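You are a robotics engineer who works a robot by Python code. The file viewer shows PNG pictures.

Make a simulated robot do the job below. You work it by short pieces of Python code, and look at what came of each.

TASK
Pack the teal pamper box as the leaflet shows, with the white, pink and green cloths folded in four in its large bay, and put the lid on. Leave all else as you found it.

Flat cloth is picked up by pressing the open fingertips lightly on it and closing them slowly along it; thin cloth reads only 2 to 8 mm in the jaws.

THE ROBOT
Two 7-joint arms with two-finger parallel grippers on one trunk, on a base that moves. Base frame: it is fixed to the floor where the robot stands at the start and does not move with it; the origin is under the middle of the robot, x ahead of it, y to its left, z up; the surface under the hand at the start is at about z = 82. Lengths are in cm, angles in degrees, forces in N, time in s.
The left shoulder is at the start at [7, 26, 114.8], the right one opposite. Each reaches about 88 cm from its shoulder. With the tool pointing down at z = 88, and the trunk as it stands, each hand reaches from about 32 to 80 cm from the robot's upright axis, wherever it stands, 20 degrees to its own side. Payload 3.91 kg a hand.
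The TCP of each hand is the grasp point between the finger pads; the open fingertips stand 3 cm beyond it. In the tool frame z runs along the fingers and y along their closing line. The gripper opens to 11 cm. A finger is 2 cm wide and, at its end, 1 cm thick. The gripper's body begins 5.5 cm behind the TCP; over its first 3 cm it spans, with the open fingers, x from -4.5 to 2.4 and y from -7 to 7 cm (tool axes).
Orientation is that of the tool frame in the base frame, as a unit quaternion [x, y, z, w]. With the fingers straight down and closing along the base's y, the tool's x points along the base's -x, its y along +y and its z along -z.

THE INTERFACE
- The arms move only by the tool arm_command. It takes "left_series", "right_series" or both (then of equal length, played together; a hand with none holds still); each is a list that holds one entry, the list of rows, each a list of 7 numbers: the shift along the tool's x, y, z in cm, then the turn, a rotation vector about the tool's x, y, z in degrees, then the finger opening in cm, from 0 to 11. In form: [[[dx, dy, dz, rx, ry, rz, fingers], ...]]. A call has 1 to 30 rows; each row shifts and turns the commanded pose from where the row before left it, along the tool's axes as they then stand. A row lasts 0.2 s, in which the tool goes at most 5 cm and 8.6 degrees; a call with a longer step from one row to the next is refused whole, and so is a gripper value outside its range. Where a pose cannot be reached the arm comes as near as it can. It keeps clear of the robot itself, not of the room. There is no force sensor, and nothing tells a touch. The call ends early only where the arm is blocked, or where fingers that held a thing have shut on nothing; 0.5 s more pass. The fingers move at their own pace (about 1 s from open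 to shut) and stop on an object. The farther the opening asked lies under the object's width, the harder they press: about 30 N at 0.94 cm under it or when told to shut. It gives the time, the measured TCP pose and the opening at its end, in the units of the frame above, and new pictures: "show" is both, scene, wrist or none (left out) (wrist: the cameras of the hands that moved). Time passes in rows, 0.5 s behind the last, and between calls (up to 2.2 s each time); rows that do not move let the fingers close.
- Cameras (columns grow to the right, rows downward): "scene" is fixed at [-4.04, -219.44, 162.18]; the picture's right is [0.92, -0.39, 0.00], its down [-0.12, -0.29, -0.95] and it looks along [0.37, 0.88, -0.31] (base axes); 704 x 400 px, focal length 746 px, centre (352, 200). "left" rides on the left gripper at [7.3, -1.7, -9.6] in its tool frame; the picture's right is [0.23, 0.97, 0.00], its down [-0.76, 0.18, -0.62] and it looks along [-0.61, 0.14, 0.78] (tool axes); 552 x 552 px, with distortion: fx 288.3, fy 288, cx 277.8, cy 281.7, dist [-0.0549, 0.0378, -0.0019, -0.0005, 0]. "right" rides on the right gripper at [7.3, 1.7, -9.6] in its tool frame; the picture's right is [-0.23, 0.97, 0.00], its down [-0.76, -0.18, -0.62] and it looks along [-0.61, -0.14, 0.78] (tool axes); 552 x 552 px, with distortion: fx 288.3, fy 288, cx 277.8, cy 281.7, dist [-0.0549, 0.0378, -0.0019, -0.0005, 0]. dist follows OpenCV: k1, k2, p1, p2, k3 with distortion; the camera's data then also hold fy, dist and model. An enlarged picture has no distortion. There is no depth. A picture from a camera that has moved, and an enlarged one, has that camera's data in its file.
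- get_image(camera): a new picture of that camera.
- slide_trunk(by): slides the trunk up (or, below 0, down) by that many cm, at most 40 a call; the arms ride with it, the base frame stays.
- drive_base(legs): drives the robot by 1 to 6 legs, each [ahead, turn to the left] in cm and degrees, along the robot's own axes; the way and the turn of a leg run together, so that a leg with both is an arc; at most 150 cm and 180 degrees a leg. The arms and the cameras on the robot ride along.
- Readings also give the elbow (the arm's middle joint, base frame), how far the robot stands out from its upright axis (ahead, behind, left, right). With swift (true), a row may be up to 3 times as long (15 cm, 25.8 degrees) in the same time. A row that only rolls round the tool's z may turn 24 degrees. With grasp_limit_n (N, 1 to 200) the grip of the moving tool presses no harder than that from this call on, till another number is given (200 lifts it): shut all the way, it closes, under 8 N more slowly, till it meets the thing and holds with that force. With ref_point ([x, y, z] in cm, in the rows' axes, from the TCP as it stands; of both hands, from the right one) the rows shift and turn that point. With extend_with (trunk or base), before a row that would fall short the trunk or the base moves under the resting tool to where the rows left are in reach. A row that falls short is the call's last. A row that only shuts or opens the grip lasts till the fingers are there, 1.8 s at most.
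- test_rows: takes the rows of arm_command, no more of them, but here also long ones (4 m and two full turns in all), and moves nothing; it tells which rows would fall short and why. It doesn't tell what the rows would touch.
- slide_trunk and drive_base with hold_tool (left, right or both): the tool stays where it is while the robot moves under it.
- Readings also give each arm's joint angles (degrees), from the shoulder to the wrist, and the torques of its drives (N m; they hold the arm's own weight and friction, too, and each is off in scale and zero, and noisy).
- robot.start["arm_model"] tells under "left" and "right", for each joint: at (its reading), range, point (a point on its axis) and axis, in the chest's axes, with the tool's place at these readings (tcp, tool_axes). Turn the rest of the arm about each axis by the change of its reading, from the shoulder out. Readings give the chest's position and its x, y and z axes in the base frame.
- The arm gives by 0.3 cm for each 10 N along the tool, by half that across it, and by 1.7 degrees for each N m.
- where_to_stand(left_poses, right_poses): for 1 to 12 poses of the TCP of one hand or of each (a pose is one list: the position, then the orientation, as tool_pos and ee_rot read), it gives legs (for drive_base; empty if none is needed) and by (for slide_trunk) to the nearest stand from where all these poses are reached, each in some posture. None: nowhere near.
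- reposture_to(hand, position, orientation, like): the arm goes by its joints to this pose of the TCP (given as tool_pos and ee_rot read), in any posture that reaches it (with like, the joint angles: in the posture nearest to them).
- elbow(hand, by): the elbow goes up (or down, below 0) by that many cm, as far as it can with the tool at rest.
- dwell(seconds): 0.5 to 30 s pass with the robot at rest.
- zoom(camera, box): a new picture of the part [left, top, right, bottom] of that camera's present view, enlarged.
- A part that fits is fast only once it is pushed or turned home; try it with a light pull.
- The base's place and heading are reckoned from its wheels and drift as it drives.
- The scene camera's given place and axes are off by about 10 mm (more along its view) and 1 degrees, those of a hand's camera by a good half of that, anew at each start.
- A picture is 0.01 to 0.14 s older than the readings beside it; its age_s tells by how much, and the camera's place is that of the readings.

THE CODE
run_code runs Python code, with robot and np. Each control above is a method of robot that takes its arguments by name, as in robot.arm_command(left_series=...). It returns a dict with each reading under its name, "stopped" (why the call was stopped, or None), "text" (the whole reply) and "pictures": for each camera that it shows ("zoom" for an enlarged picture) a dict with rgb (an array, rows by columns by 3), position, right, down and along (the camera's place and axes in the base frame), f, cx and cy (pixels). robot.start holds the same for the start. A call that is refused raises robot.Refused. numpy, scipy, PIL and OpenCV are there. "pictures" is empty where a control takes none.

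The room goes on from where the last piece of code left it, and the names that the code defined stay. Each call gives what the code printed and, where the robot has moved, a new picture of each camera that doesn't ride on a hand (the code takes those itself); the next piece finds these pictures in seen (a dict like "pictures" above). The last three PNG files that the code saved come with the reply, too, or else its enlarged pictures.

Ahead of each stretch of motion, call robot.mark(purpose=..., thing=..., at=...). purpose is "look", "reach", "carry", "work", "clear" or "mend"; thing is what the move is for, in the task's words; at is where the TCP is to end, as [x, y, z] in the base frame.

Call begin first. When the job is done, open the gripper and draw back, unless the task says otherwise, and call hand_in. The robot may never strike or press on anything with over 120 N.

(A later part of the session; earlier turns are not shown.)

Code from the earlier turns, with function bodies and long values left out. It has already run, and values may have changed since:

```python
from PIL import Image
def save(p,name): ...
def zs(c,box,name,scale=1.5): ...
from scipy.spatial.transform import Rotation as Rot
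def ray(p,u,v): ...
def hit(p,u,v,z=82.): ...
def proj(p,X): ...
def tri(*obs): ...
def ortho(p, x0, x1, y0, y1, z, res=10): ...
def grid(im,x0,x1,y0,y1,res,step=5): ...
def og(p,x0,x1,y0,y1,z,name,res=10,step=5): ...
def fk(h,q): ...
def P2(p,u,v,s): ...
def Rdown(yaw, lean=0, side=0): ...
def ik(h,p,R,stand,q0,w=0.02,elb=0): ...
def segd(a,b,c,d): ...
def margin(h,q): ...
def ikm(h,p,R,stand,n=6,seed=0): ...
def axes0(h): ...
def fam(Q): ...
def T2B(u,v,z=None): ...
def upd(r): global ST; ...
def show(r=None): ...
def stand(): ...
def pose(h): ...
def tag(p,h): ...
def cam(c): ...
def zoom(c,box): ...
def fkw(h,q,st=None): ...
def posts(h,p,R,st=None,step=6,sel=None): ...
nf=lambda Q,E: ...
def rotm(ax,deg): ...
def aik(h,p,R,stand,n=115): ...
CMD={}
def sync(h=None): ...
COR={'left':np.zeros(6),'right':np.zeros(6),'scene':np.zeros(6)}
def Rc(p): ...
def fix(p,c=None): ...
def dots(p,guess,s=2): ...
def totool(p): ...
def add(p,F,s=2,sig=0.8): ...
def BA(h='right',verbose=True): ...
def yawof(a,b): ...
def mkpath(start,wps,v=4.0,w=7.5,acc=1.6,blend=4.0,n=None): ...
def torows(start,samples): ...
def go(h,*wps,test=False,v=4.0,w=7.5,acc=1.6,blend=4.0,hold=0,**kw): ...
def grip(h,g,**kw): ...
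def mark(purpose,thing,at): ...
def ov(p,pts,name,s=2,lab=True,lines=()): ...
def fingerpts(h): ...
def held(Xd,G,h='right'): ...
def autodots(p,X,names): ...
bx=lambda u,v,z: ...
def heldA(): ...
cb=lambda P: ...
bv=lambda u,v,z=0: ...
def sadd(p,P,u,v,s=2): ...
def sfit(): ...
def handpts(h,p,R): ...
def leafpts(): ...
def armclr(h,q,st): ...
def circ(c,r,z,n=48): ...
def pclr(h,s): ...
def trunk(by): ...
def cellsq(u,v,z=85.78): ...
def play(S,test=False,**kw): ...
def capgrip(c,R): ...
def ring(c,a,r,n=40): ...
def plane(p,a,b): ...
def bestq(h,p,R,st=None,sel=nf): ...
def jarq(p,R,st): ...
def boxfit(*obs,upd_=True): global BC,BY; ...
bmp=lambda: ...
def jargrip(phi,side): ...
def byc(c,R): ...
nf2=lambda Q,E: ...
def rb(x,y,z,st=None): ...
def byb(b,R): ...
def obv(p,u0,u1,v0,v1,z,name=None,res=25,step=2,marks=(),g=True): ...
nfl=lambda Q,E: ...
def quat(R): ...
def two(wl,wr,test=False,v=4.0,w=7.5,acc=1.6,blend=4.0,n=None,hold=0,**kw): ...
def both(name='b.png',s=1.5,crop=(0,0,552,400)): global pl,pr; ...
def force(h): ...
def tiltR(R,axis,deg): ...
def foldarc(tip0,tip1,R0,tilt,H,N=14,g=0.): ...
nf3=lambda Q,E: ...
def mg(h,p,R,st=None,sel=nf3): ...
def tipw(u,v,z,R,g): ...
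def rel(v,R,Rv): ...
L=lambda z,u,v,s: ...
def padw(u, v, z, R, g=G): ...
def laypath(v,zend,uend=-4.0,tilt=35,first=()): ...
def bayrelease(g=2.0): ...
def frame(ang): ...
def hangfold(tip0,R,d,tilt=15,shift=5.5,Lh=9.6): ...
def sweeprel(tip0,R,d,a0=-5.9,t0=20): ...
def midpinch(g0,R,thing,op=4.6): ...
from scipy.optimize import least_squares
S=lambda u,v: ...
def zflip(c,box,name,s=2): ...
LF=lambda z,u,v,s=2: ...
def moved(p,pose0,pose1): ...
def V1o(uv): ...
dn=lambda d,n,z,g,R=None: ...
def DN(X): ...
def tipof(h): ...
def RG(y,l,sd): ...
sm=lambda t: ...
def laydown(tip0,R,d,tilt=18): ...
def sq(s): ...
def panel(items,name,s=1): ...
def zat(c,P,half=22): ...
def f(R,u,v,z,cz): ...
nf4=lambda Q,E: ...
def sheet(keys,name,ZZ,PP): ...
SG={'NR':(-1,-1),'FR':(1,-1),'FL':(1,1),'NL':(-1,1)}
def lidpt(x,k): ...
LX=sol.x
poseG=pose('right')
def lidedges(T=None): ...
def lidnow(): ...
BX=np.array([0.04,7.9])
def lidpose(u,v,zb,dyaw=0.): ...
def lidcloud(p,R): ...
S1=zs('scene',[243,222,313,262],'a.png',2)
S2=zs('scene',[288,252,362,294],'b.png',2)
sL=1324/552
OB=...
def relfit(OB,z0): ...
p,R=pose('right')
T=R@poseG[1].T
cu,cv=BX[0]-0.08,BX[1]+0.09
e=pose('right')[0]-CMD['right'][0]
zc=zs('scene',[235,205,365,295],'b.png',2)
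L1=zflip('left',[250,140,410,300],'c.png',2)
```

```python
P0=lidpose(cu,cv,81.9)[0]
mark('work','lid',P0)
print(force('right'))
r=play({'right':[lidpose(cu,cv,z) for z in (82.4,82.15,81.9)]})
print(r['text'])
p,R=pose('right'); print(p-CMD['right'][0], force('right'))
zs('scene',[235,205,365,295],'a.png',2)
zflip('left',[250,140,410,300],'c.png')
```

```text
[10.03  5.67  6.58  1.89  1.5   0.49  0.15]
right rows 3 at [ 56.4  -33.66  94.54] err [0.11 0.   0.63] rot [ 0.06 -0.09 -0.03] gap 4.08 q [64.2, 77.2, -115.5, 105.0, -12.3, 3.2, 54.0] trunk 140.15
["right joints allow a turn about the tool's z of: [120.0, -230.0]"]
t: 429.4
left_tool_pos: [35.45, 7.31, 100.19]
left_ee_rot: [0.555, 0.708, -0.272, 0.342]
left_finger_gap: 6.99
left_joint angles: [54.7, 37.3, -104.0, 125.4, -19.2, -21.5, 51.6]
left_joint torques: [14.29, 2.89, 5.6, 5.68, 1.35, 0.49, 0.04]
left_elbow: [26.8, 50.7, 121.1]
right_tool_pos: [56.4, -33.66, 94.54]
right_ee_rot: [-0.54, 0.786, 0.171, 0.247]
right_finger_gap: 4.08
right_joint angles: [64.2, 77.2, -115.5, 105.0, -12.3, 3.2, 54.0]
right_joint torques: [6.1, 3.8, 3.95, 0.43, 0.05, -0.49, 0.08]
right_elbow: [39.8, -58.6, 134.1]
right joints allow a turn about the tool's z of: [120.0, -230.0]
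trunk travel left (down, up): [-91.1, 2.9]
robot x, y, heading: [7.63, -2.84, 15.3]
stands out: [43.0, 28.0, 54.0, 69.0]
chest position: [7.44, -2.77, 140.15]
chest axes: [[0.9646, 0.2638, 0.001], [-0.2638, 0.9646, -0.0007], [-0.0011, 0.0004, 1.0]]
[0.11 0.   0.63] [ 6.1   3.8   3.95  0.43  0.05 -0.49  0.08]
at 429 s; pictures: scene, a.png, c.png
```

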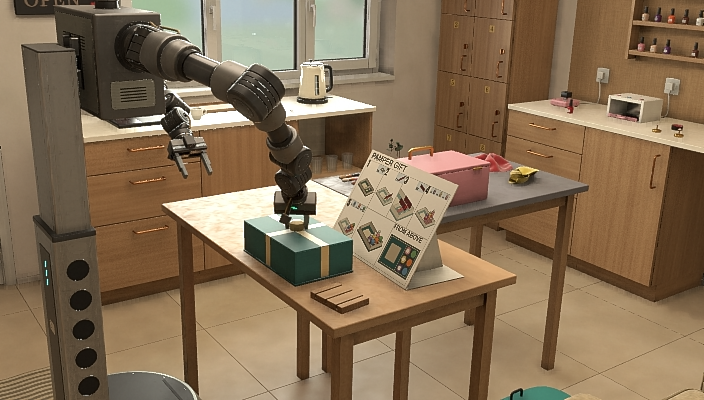

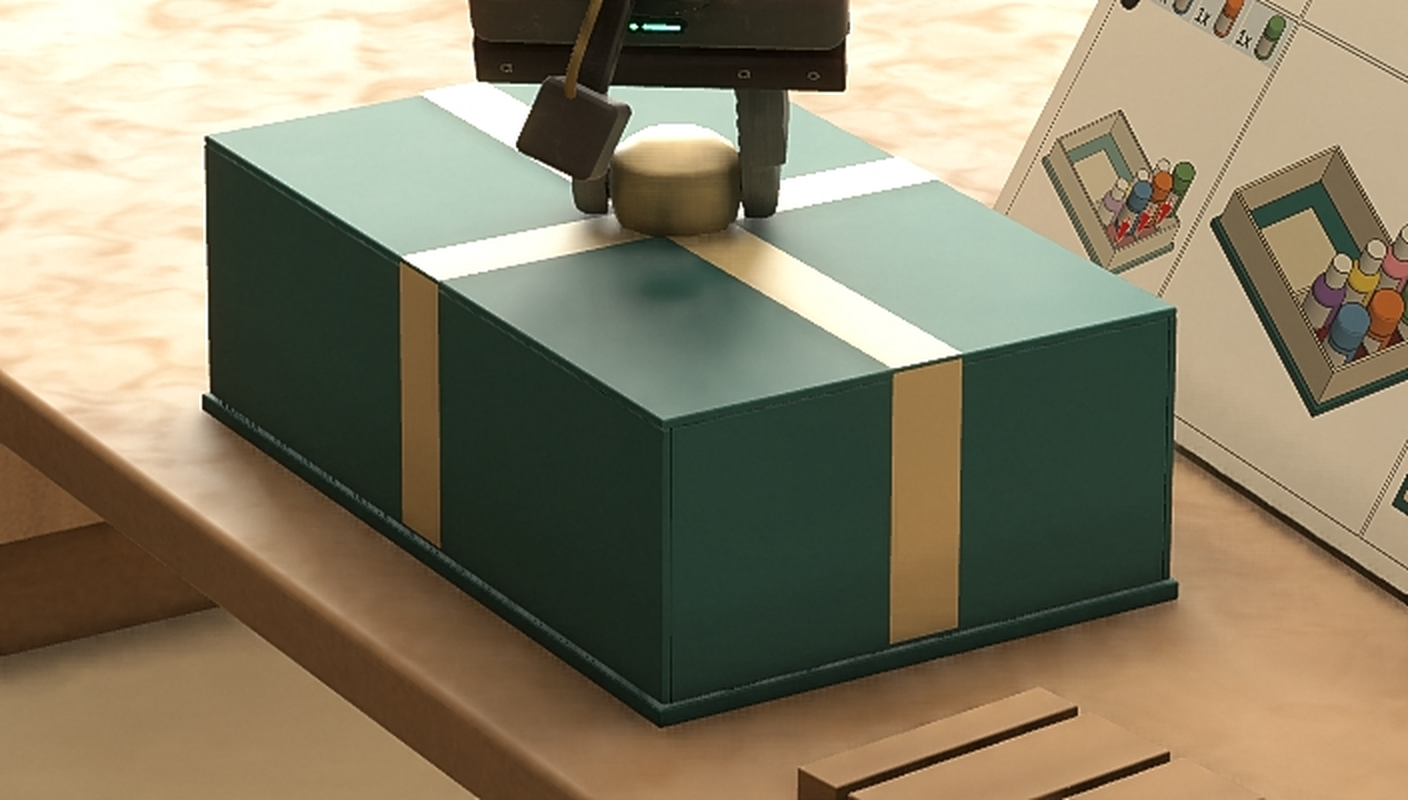

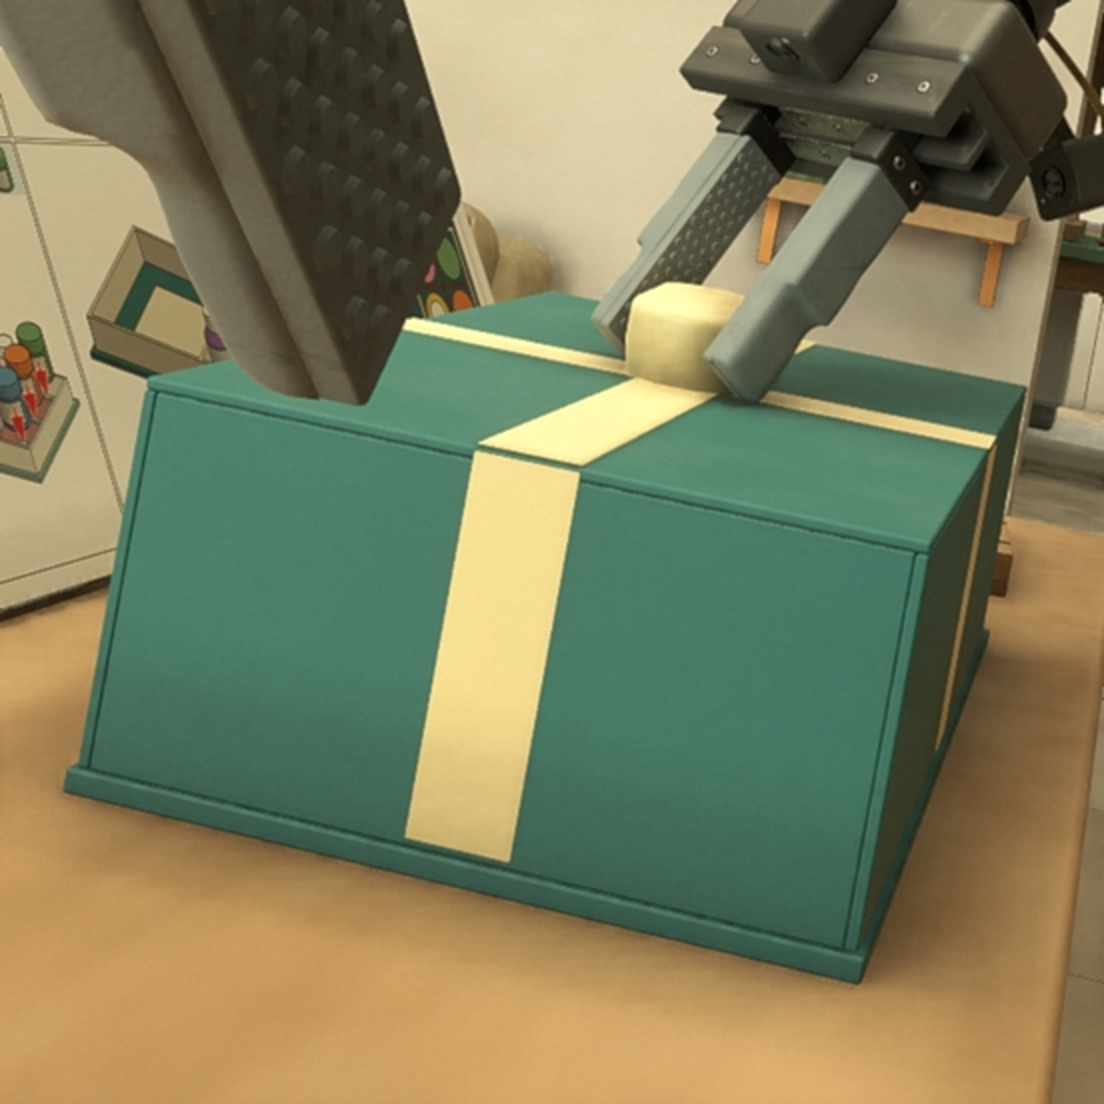

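```python
def lbox(x0,y0,x1,y1):
    # coords in the flipped 1104 px picture of box [250,140,410,300]
    s=160/1104
    return [410-x1*s,300-y1*s,410-x0*s,300-y0*s]
b=lbox(560,600,1100,1100); b=[b[0],b[1],b[0]+92,b[1]+92]
zflip('left',[int(x) for x in b],'c.png')
b=lbox(0,500,560,1000); b=[b[2]-92,b[1],b[2],b[1]+92]
zflip('left',[int(x) for x in b],'d.png')
zs('scene',[240,230,357,296],'a.png',2)
```

```text
at 429 s; pictures: c.png, d.png, a.png
```

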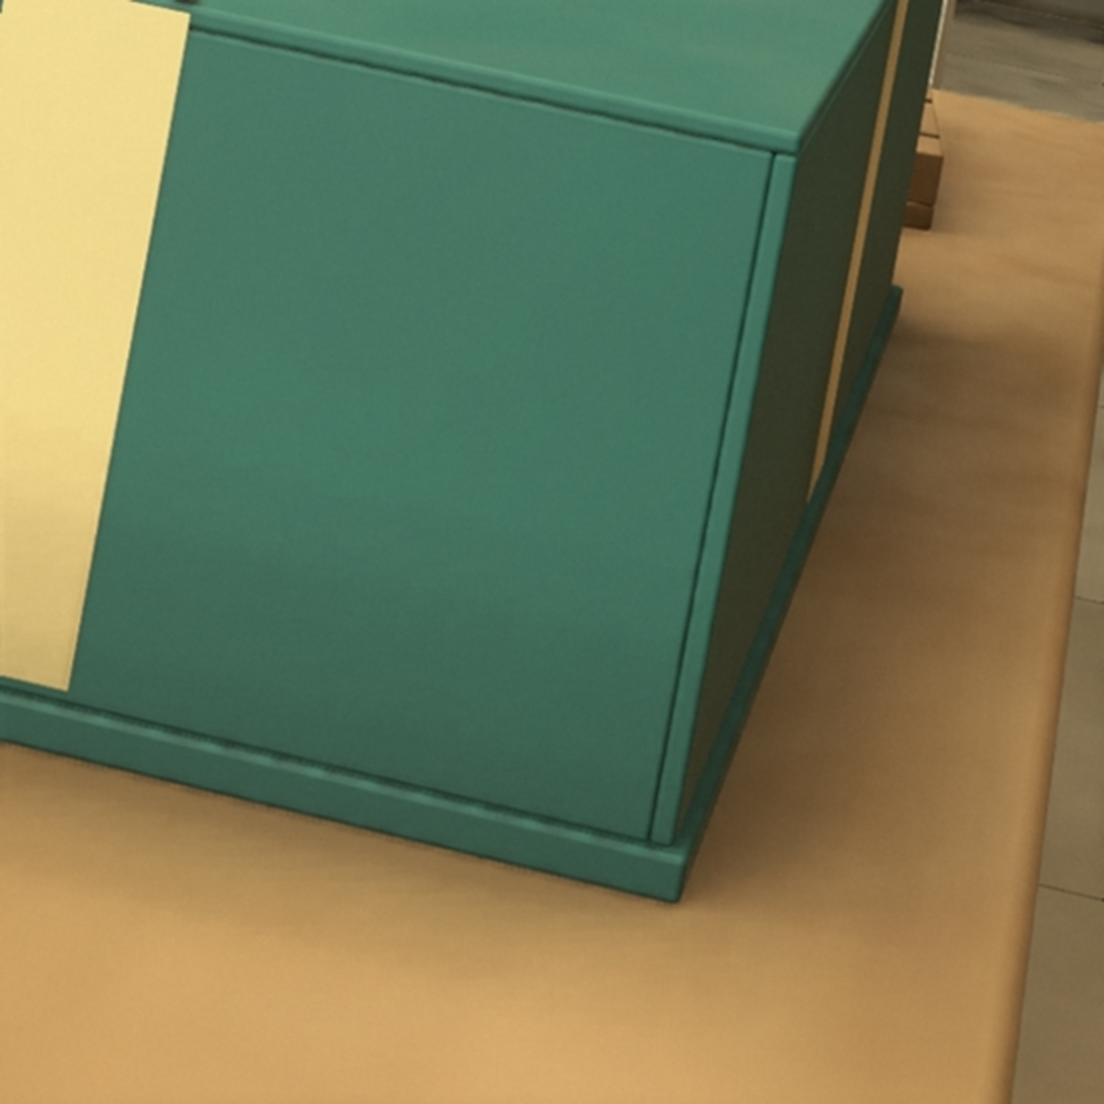

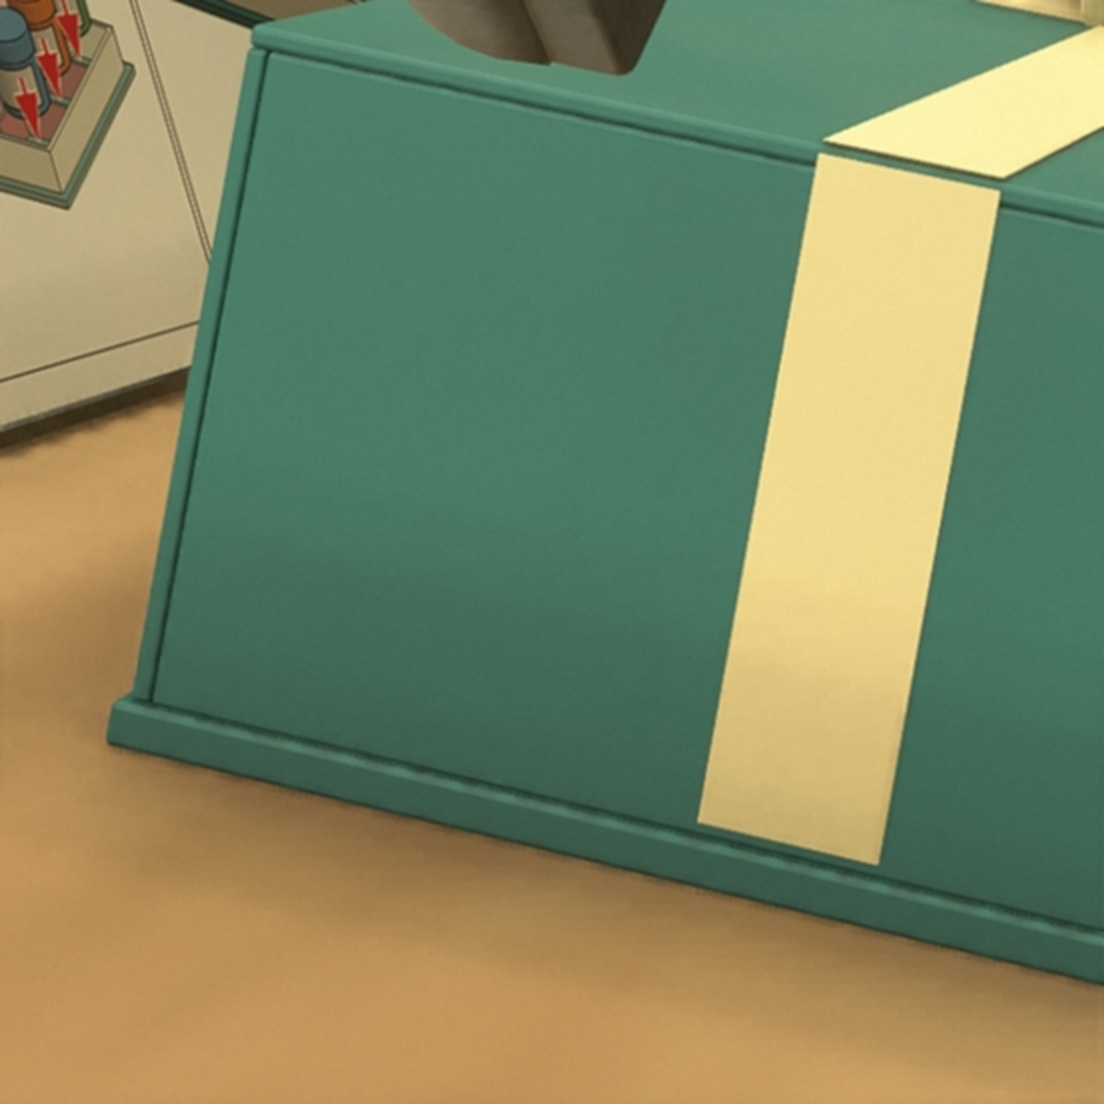

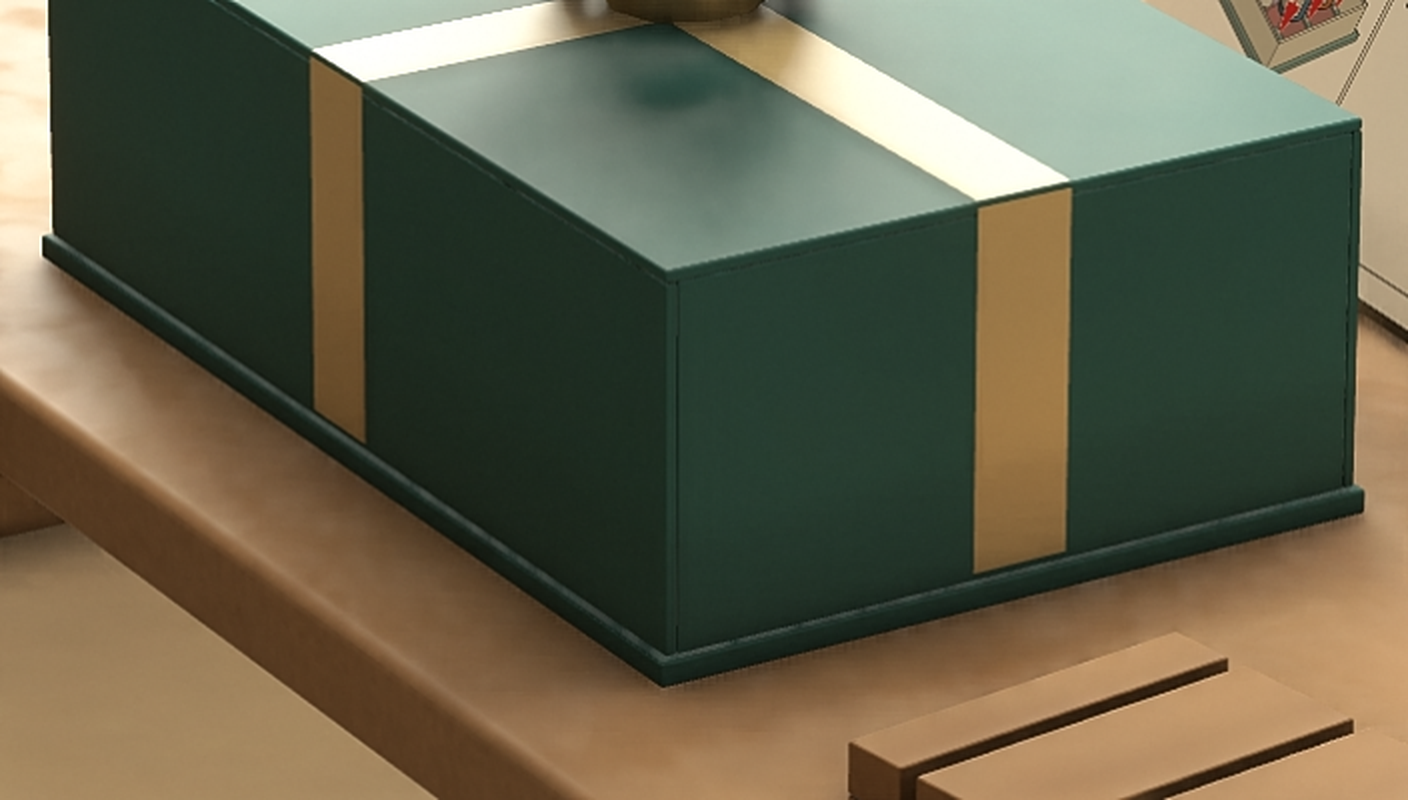

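```python
p1,R1,_=lidpose(cu,cv,82.5)
back=-R1[:,2]
pA=p1+back*5
pB=p1+back*11+np.array([0,0,3.])
print(p1,pA,pB,cb(pB))
s=[(p1,R1,0),(p1,R1,7.0)]+mkpath((p1,R1,7.0),[(pA,R1,7.0),(pB,R1,7.0)],4.0,7.5,1.6,4.0)
print(len(s),[np.round(x[0],1) for x in s])
print(pclr('right',s))
r=play({'right':s},True)
print(r['text'] if r else r)
```

```text
[ 56.29 -33.66  94.51] [ 55.28 -36.34  98.61] [ 54.07 -39.55 106.53] [ -4.15   2.07 106.53]
8 [array([ 56.3, -33.7,  94.5]), array([ 56.3, -33.7,  94.5]), array([ 56.1, -34.1,  95.2]), array([ 55.7, -35.4,  97.1]), array([ 55. , -37. , 100.3]), array([ 54.5, -38.4, 103.6]), array([ 54.2, -39.2, 105.7]), array([ 54.1, -39.5, 106.5])]
18.590492144858356
8 every row is in reach
None
at 429 s; pictures: scene
```

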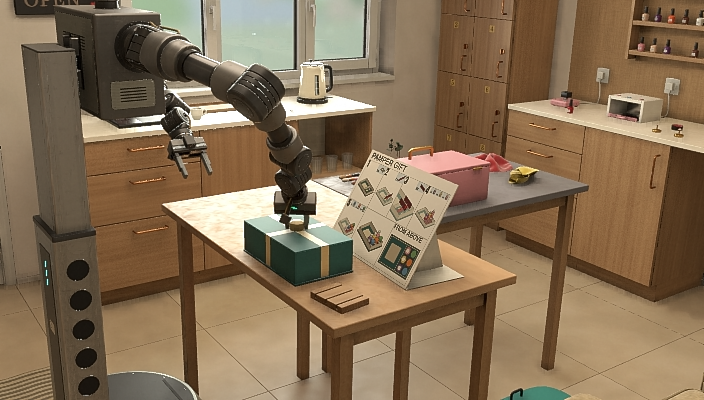

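```python
mark('clear','lid',pB)
r=play({'right':s})
zs('scene',[200,140,520,322],'a.png',2)
zflip('left',[250,140,410,300],'c.png')
im=robot.get_image(camera='right')['pictures']['right']['rgb']
Image.fromarray(im).resize((1104,1104),Image.LANCZOS).save('d.png')
```

```text
right rows 8 at [ 54.13 -39.57 106.61] err [ 0.06 -0.02  0.08] rot [ 0.12 -0.23  0.1 ] gap 6.98 q [74.2, 96.5, -103.1, 116.6, -35.1, 10.5, 53.4] trunk 140.12
["right joints allow a turn about the tool's z of: [120.0, -220.0]"]
at 432 s; pictures: scene, a.png, c.png, d.png
```

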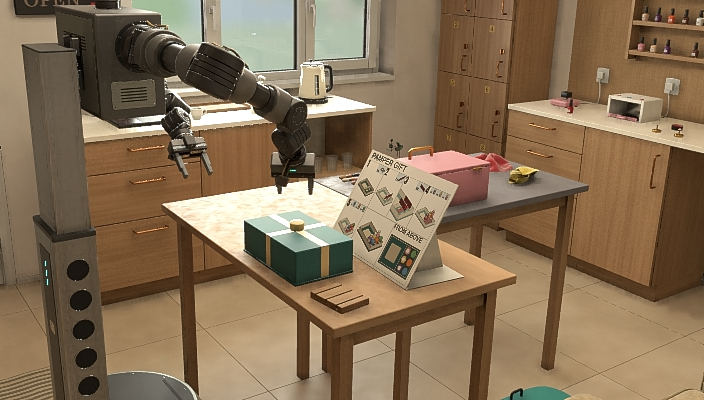

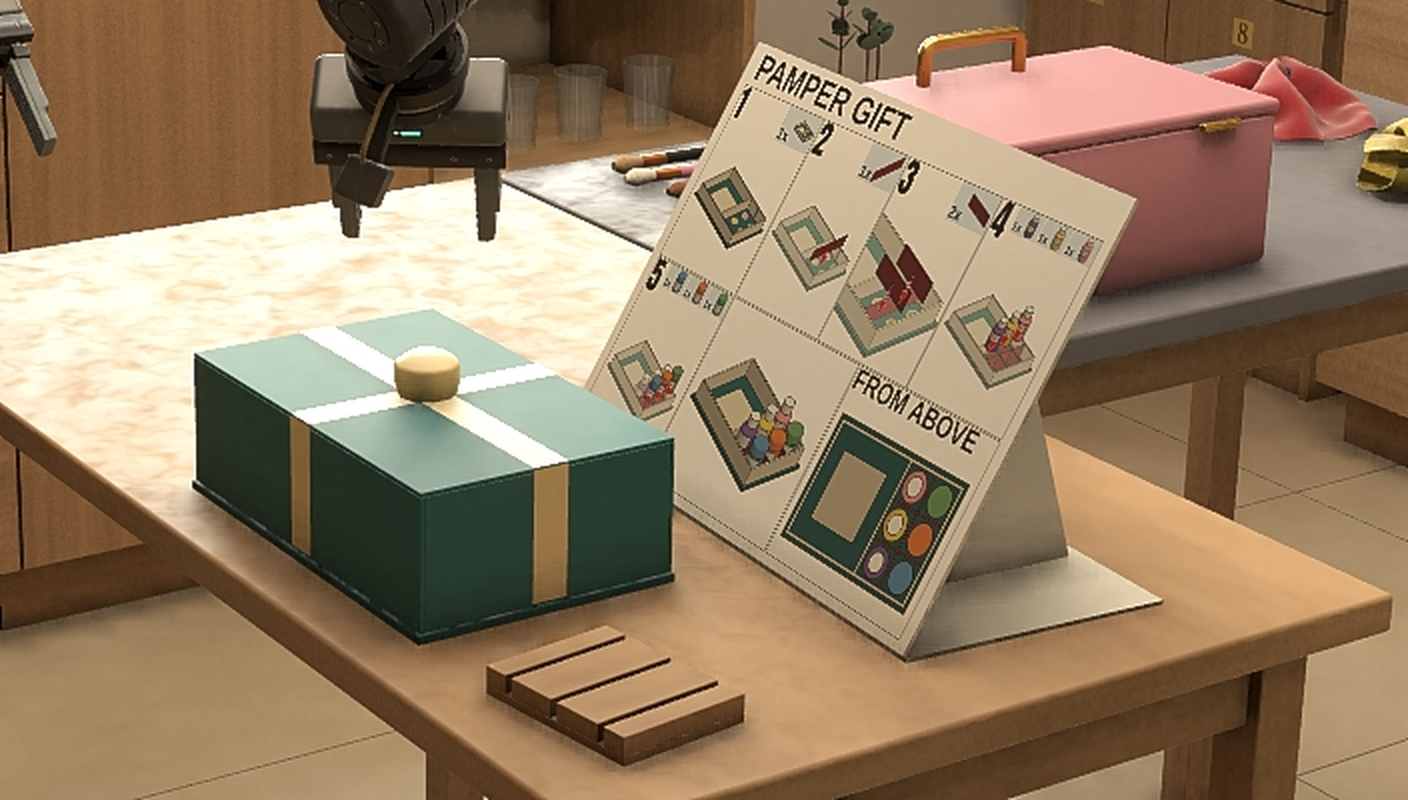

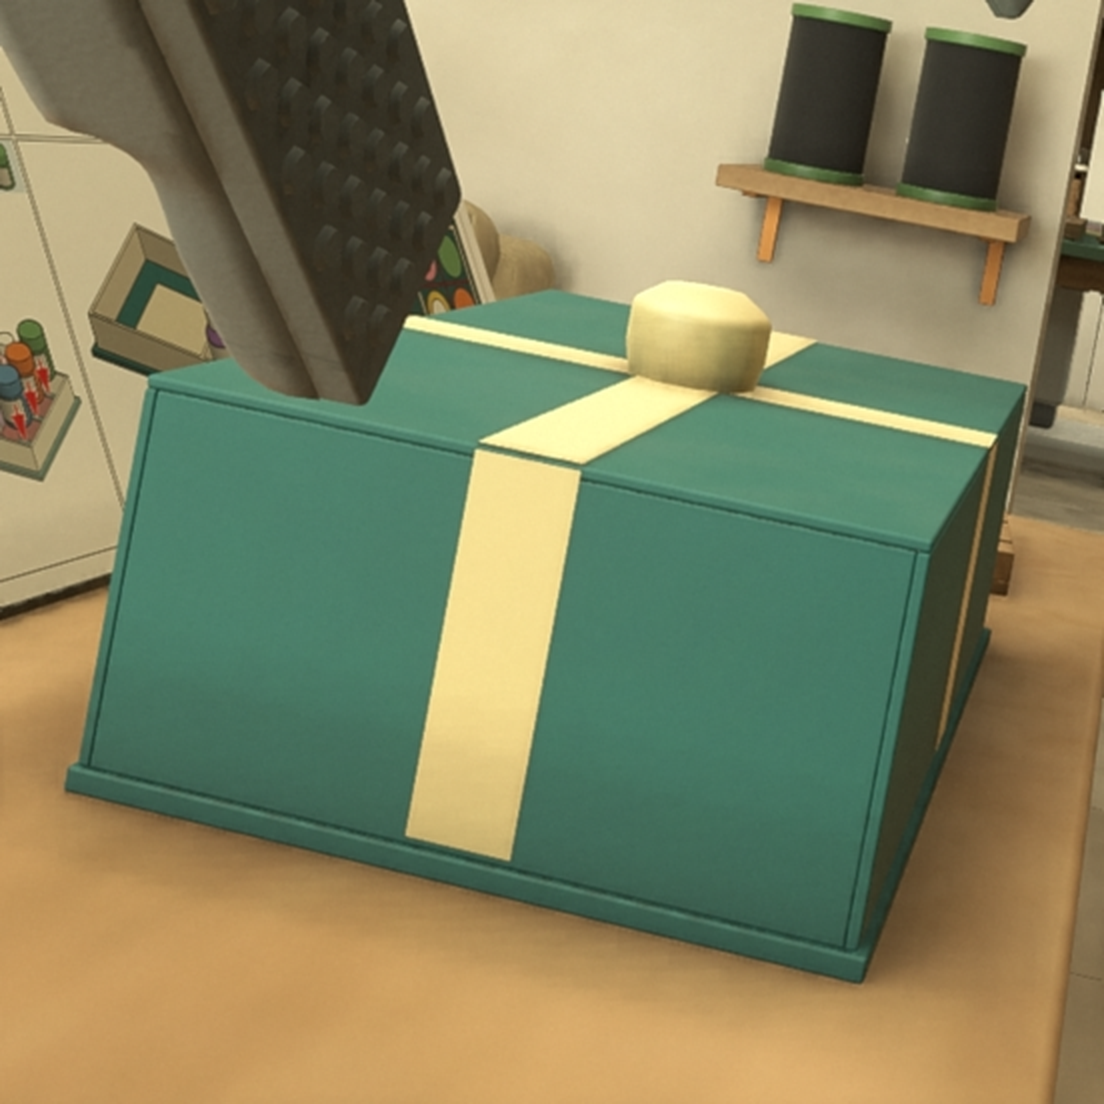

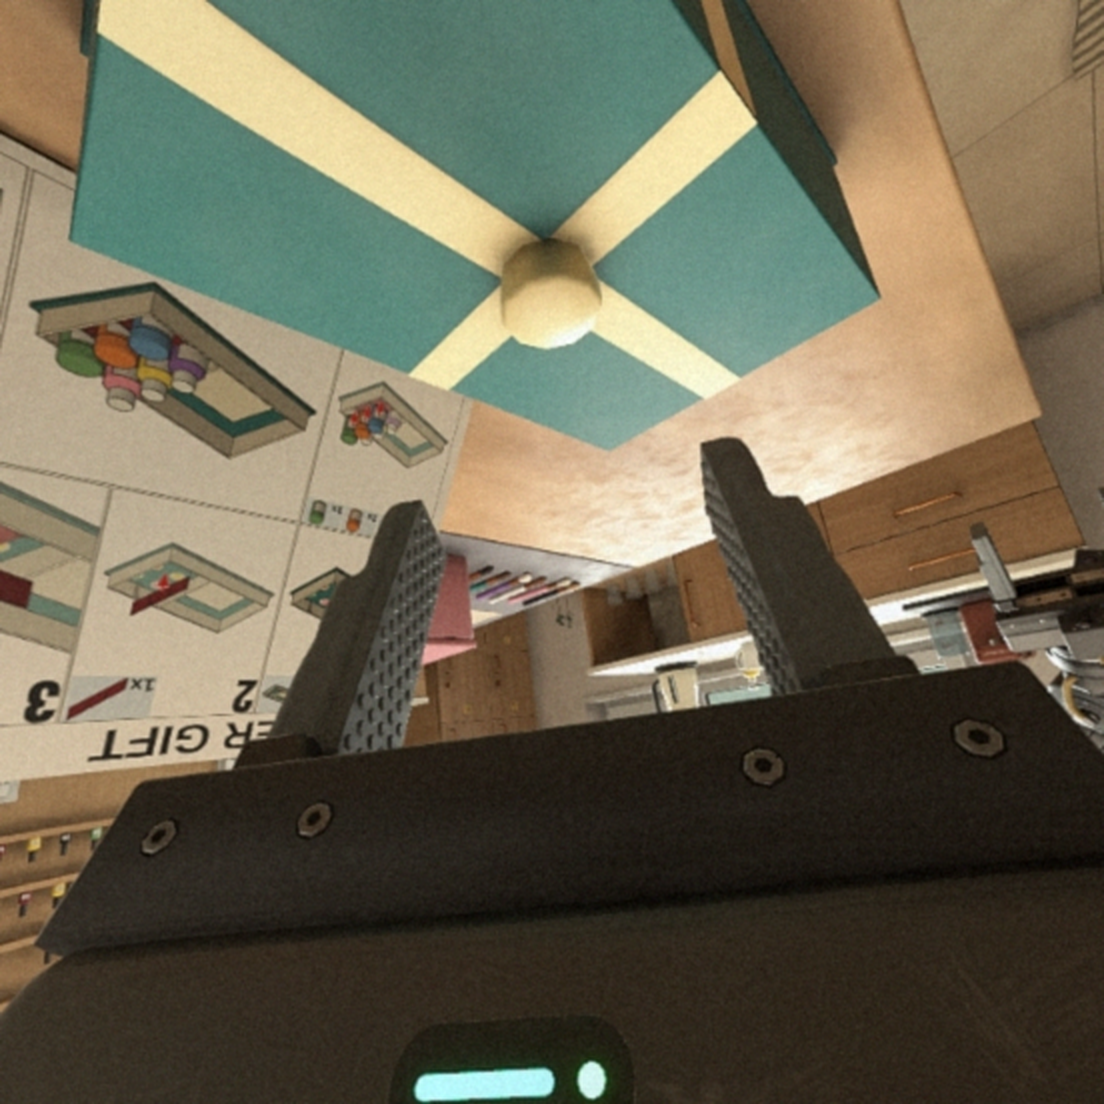

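Request:
hand_in()

```text
Handed in.
```

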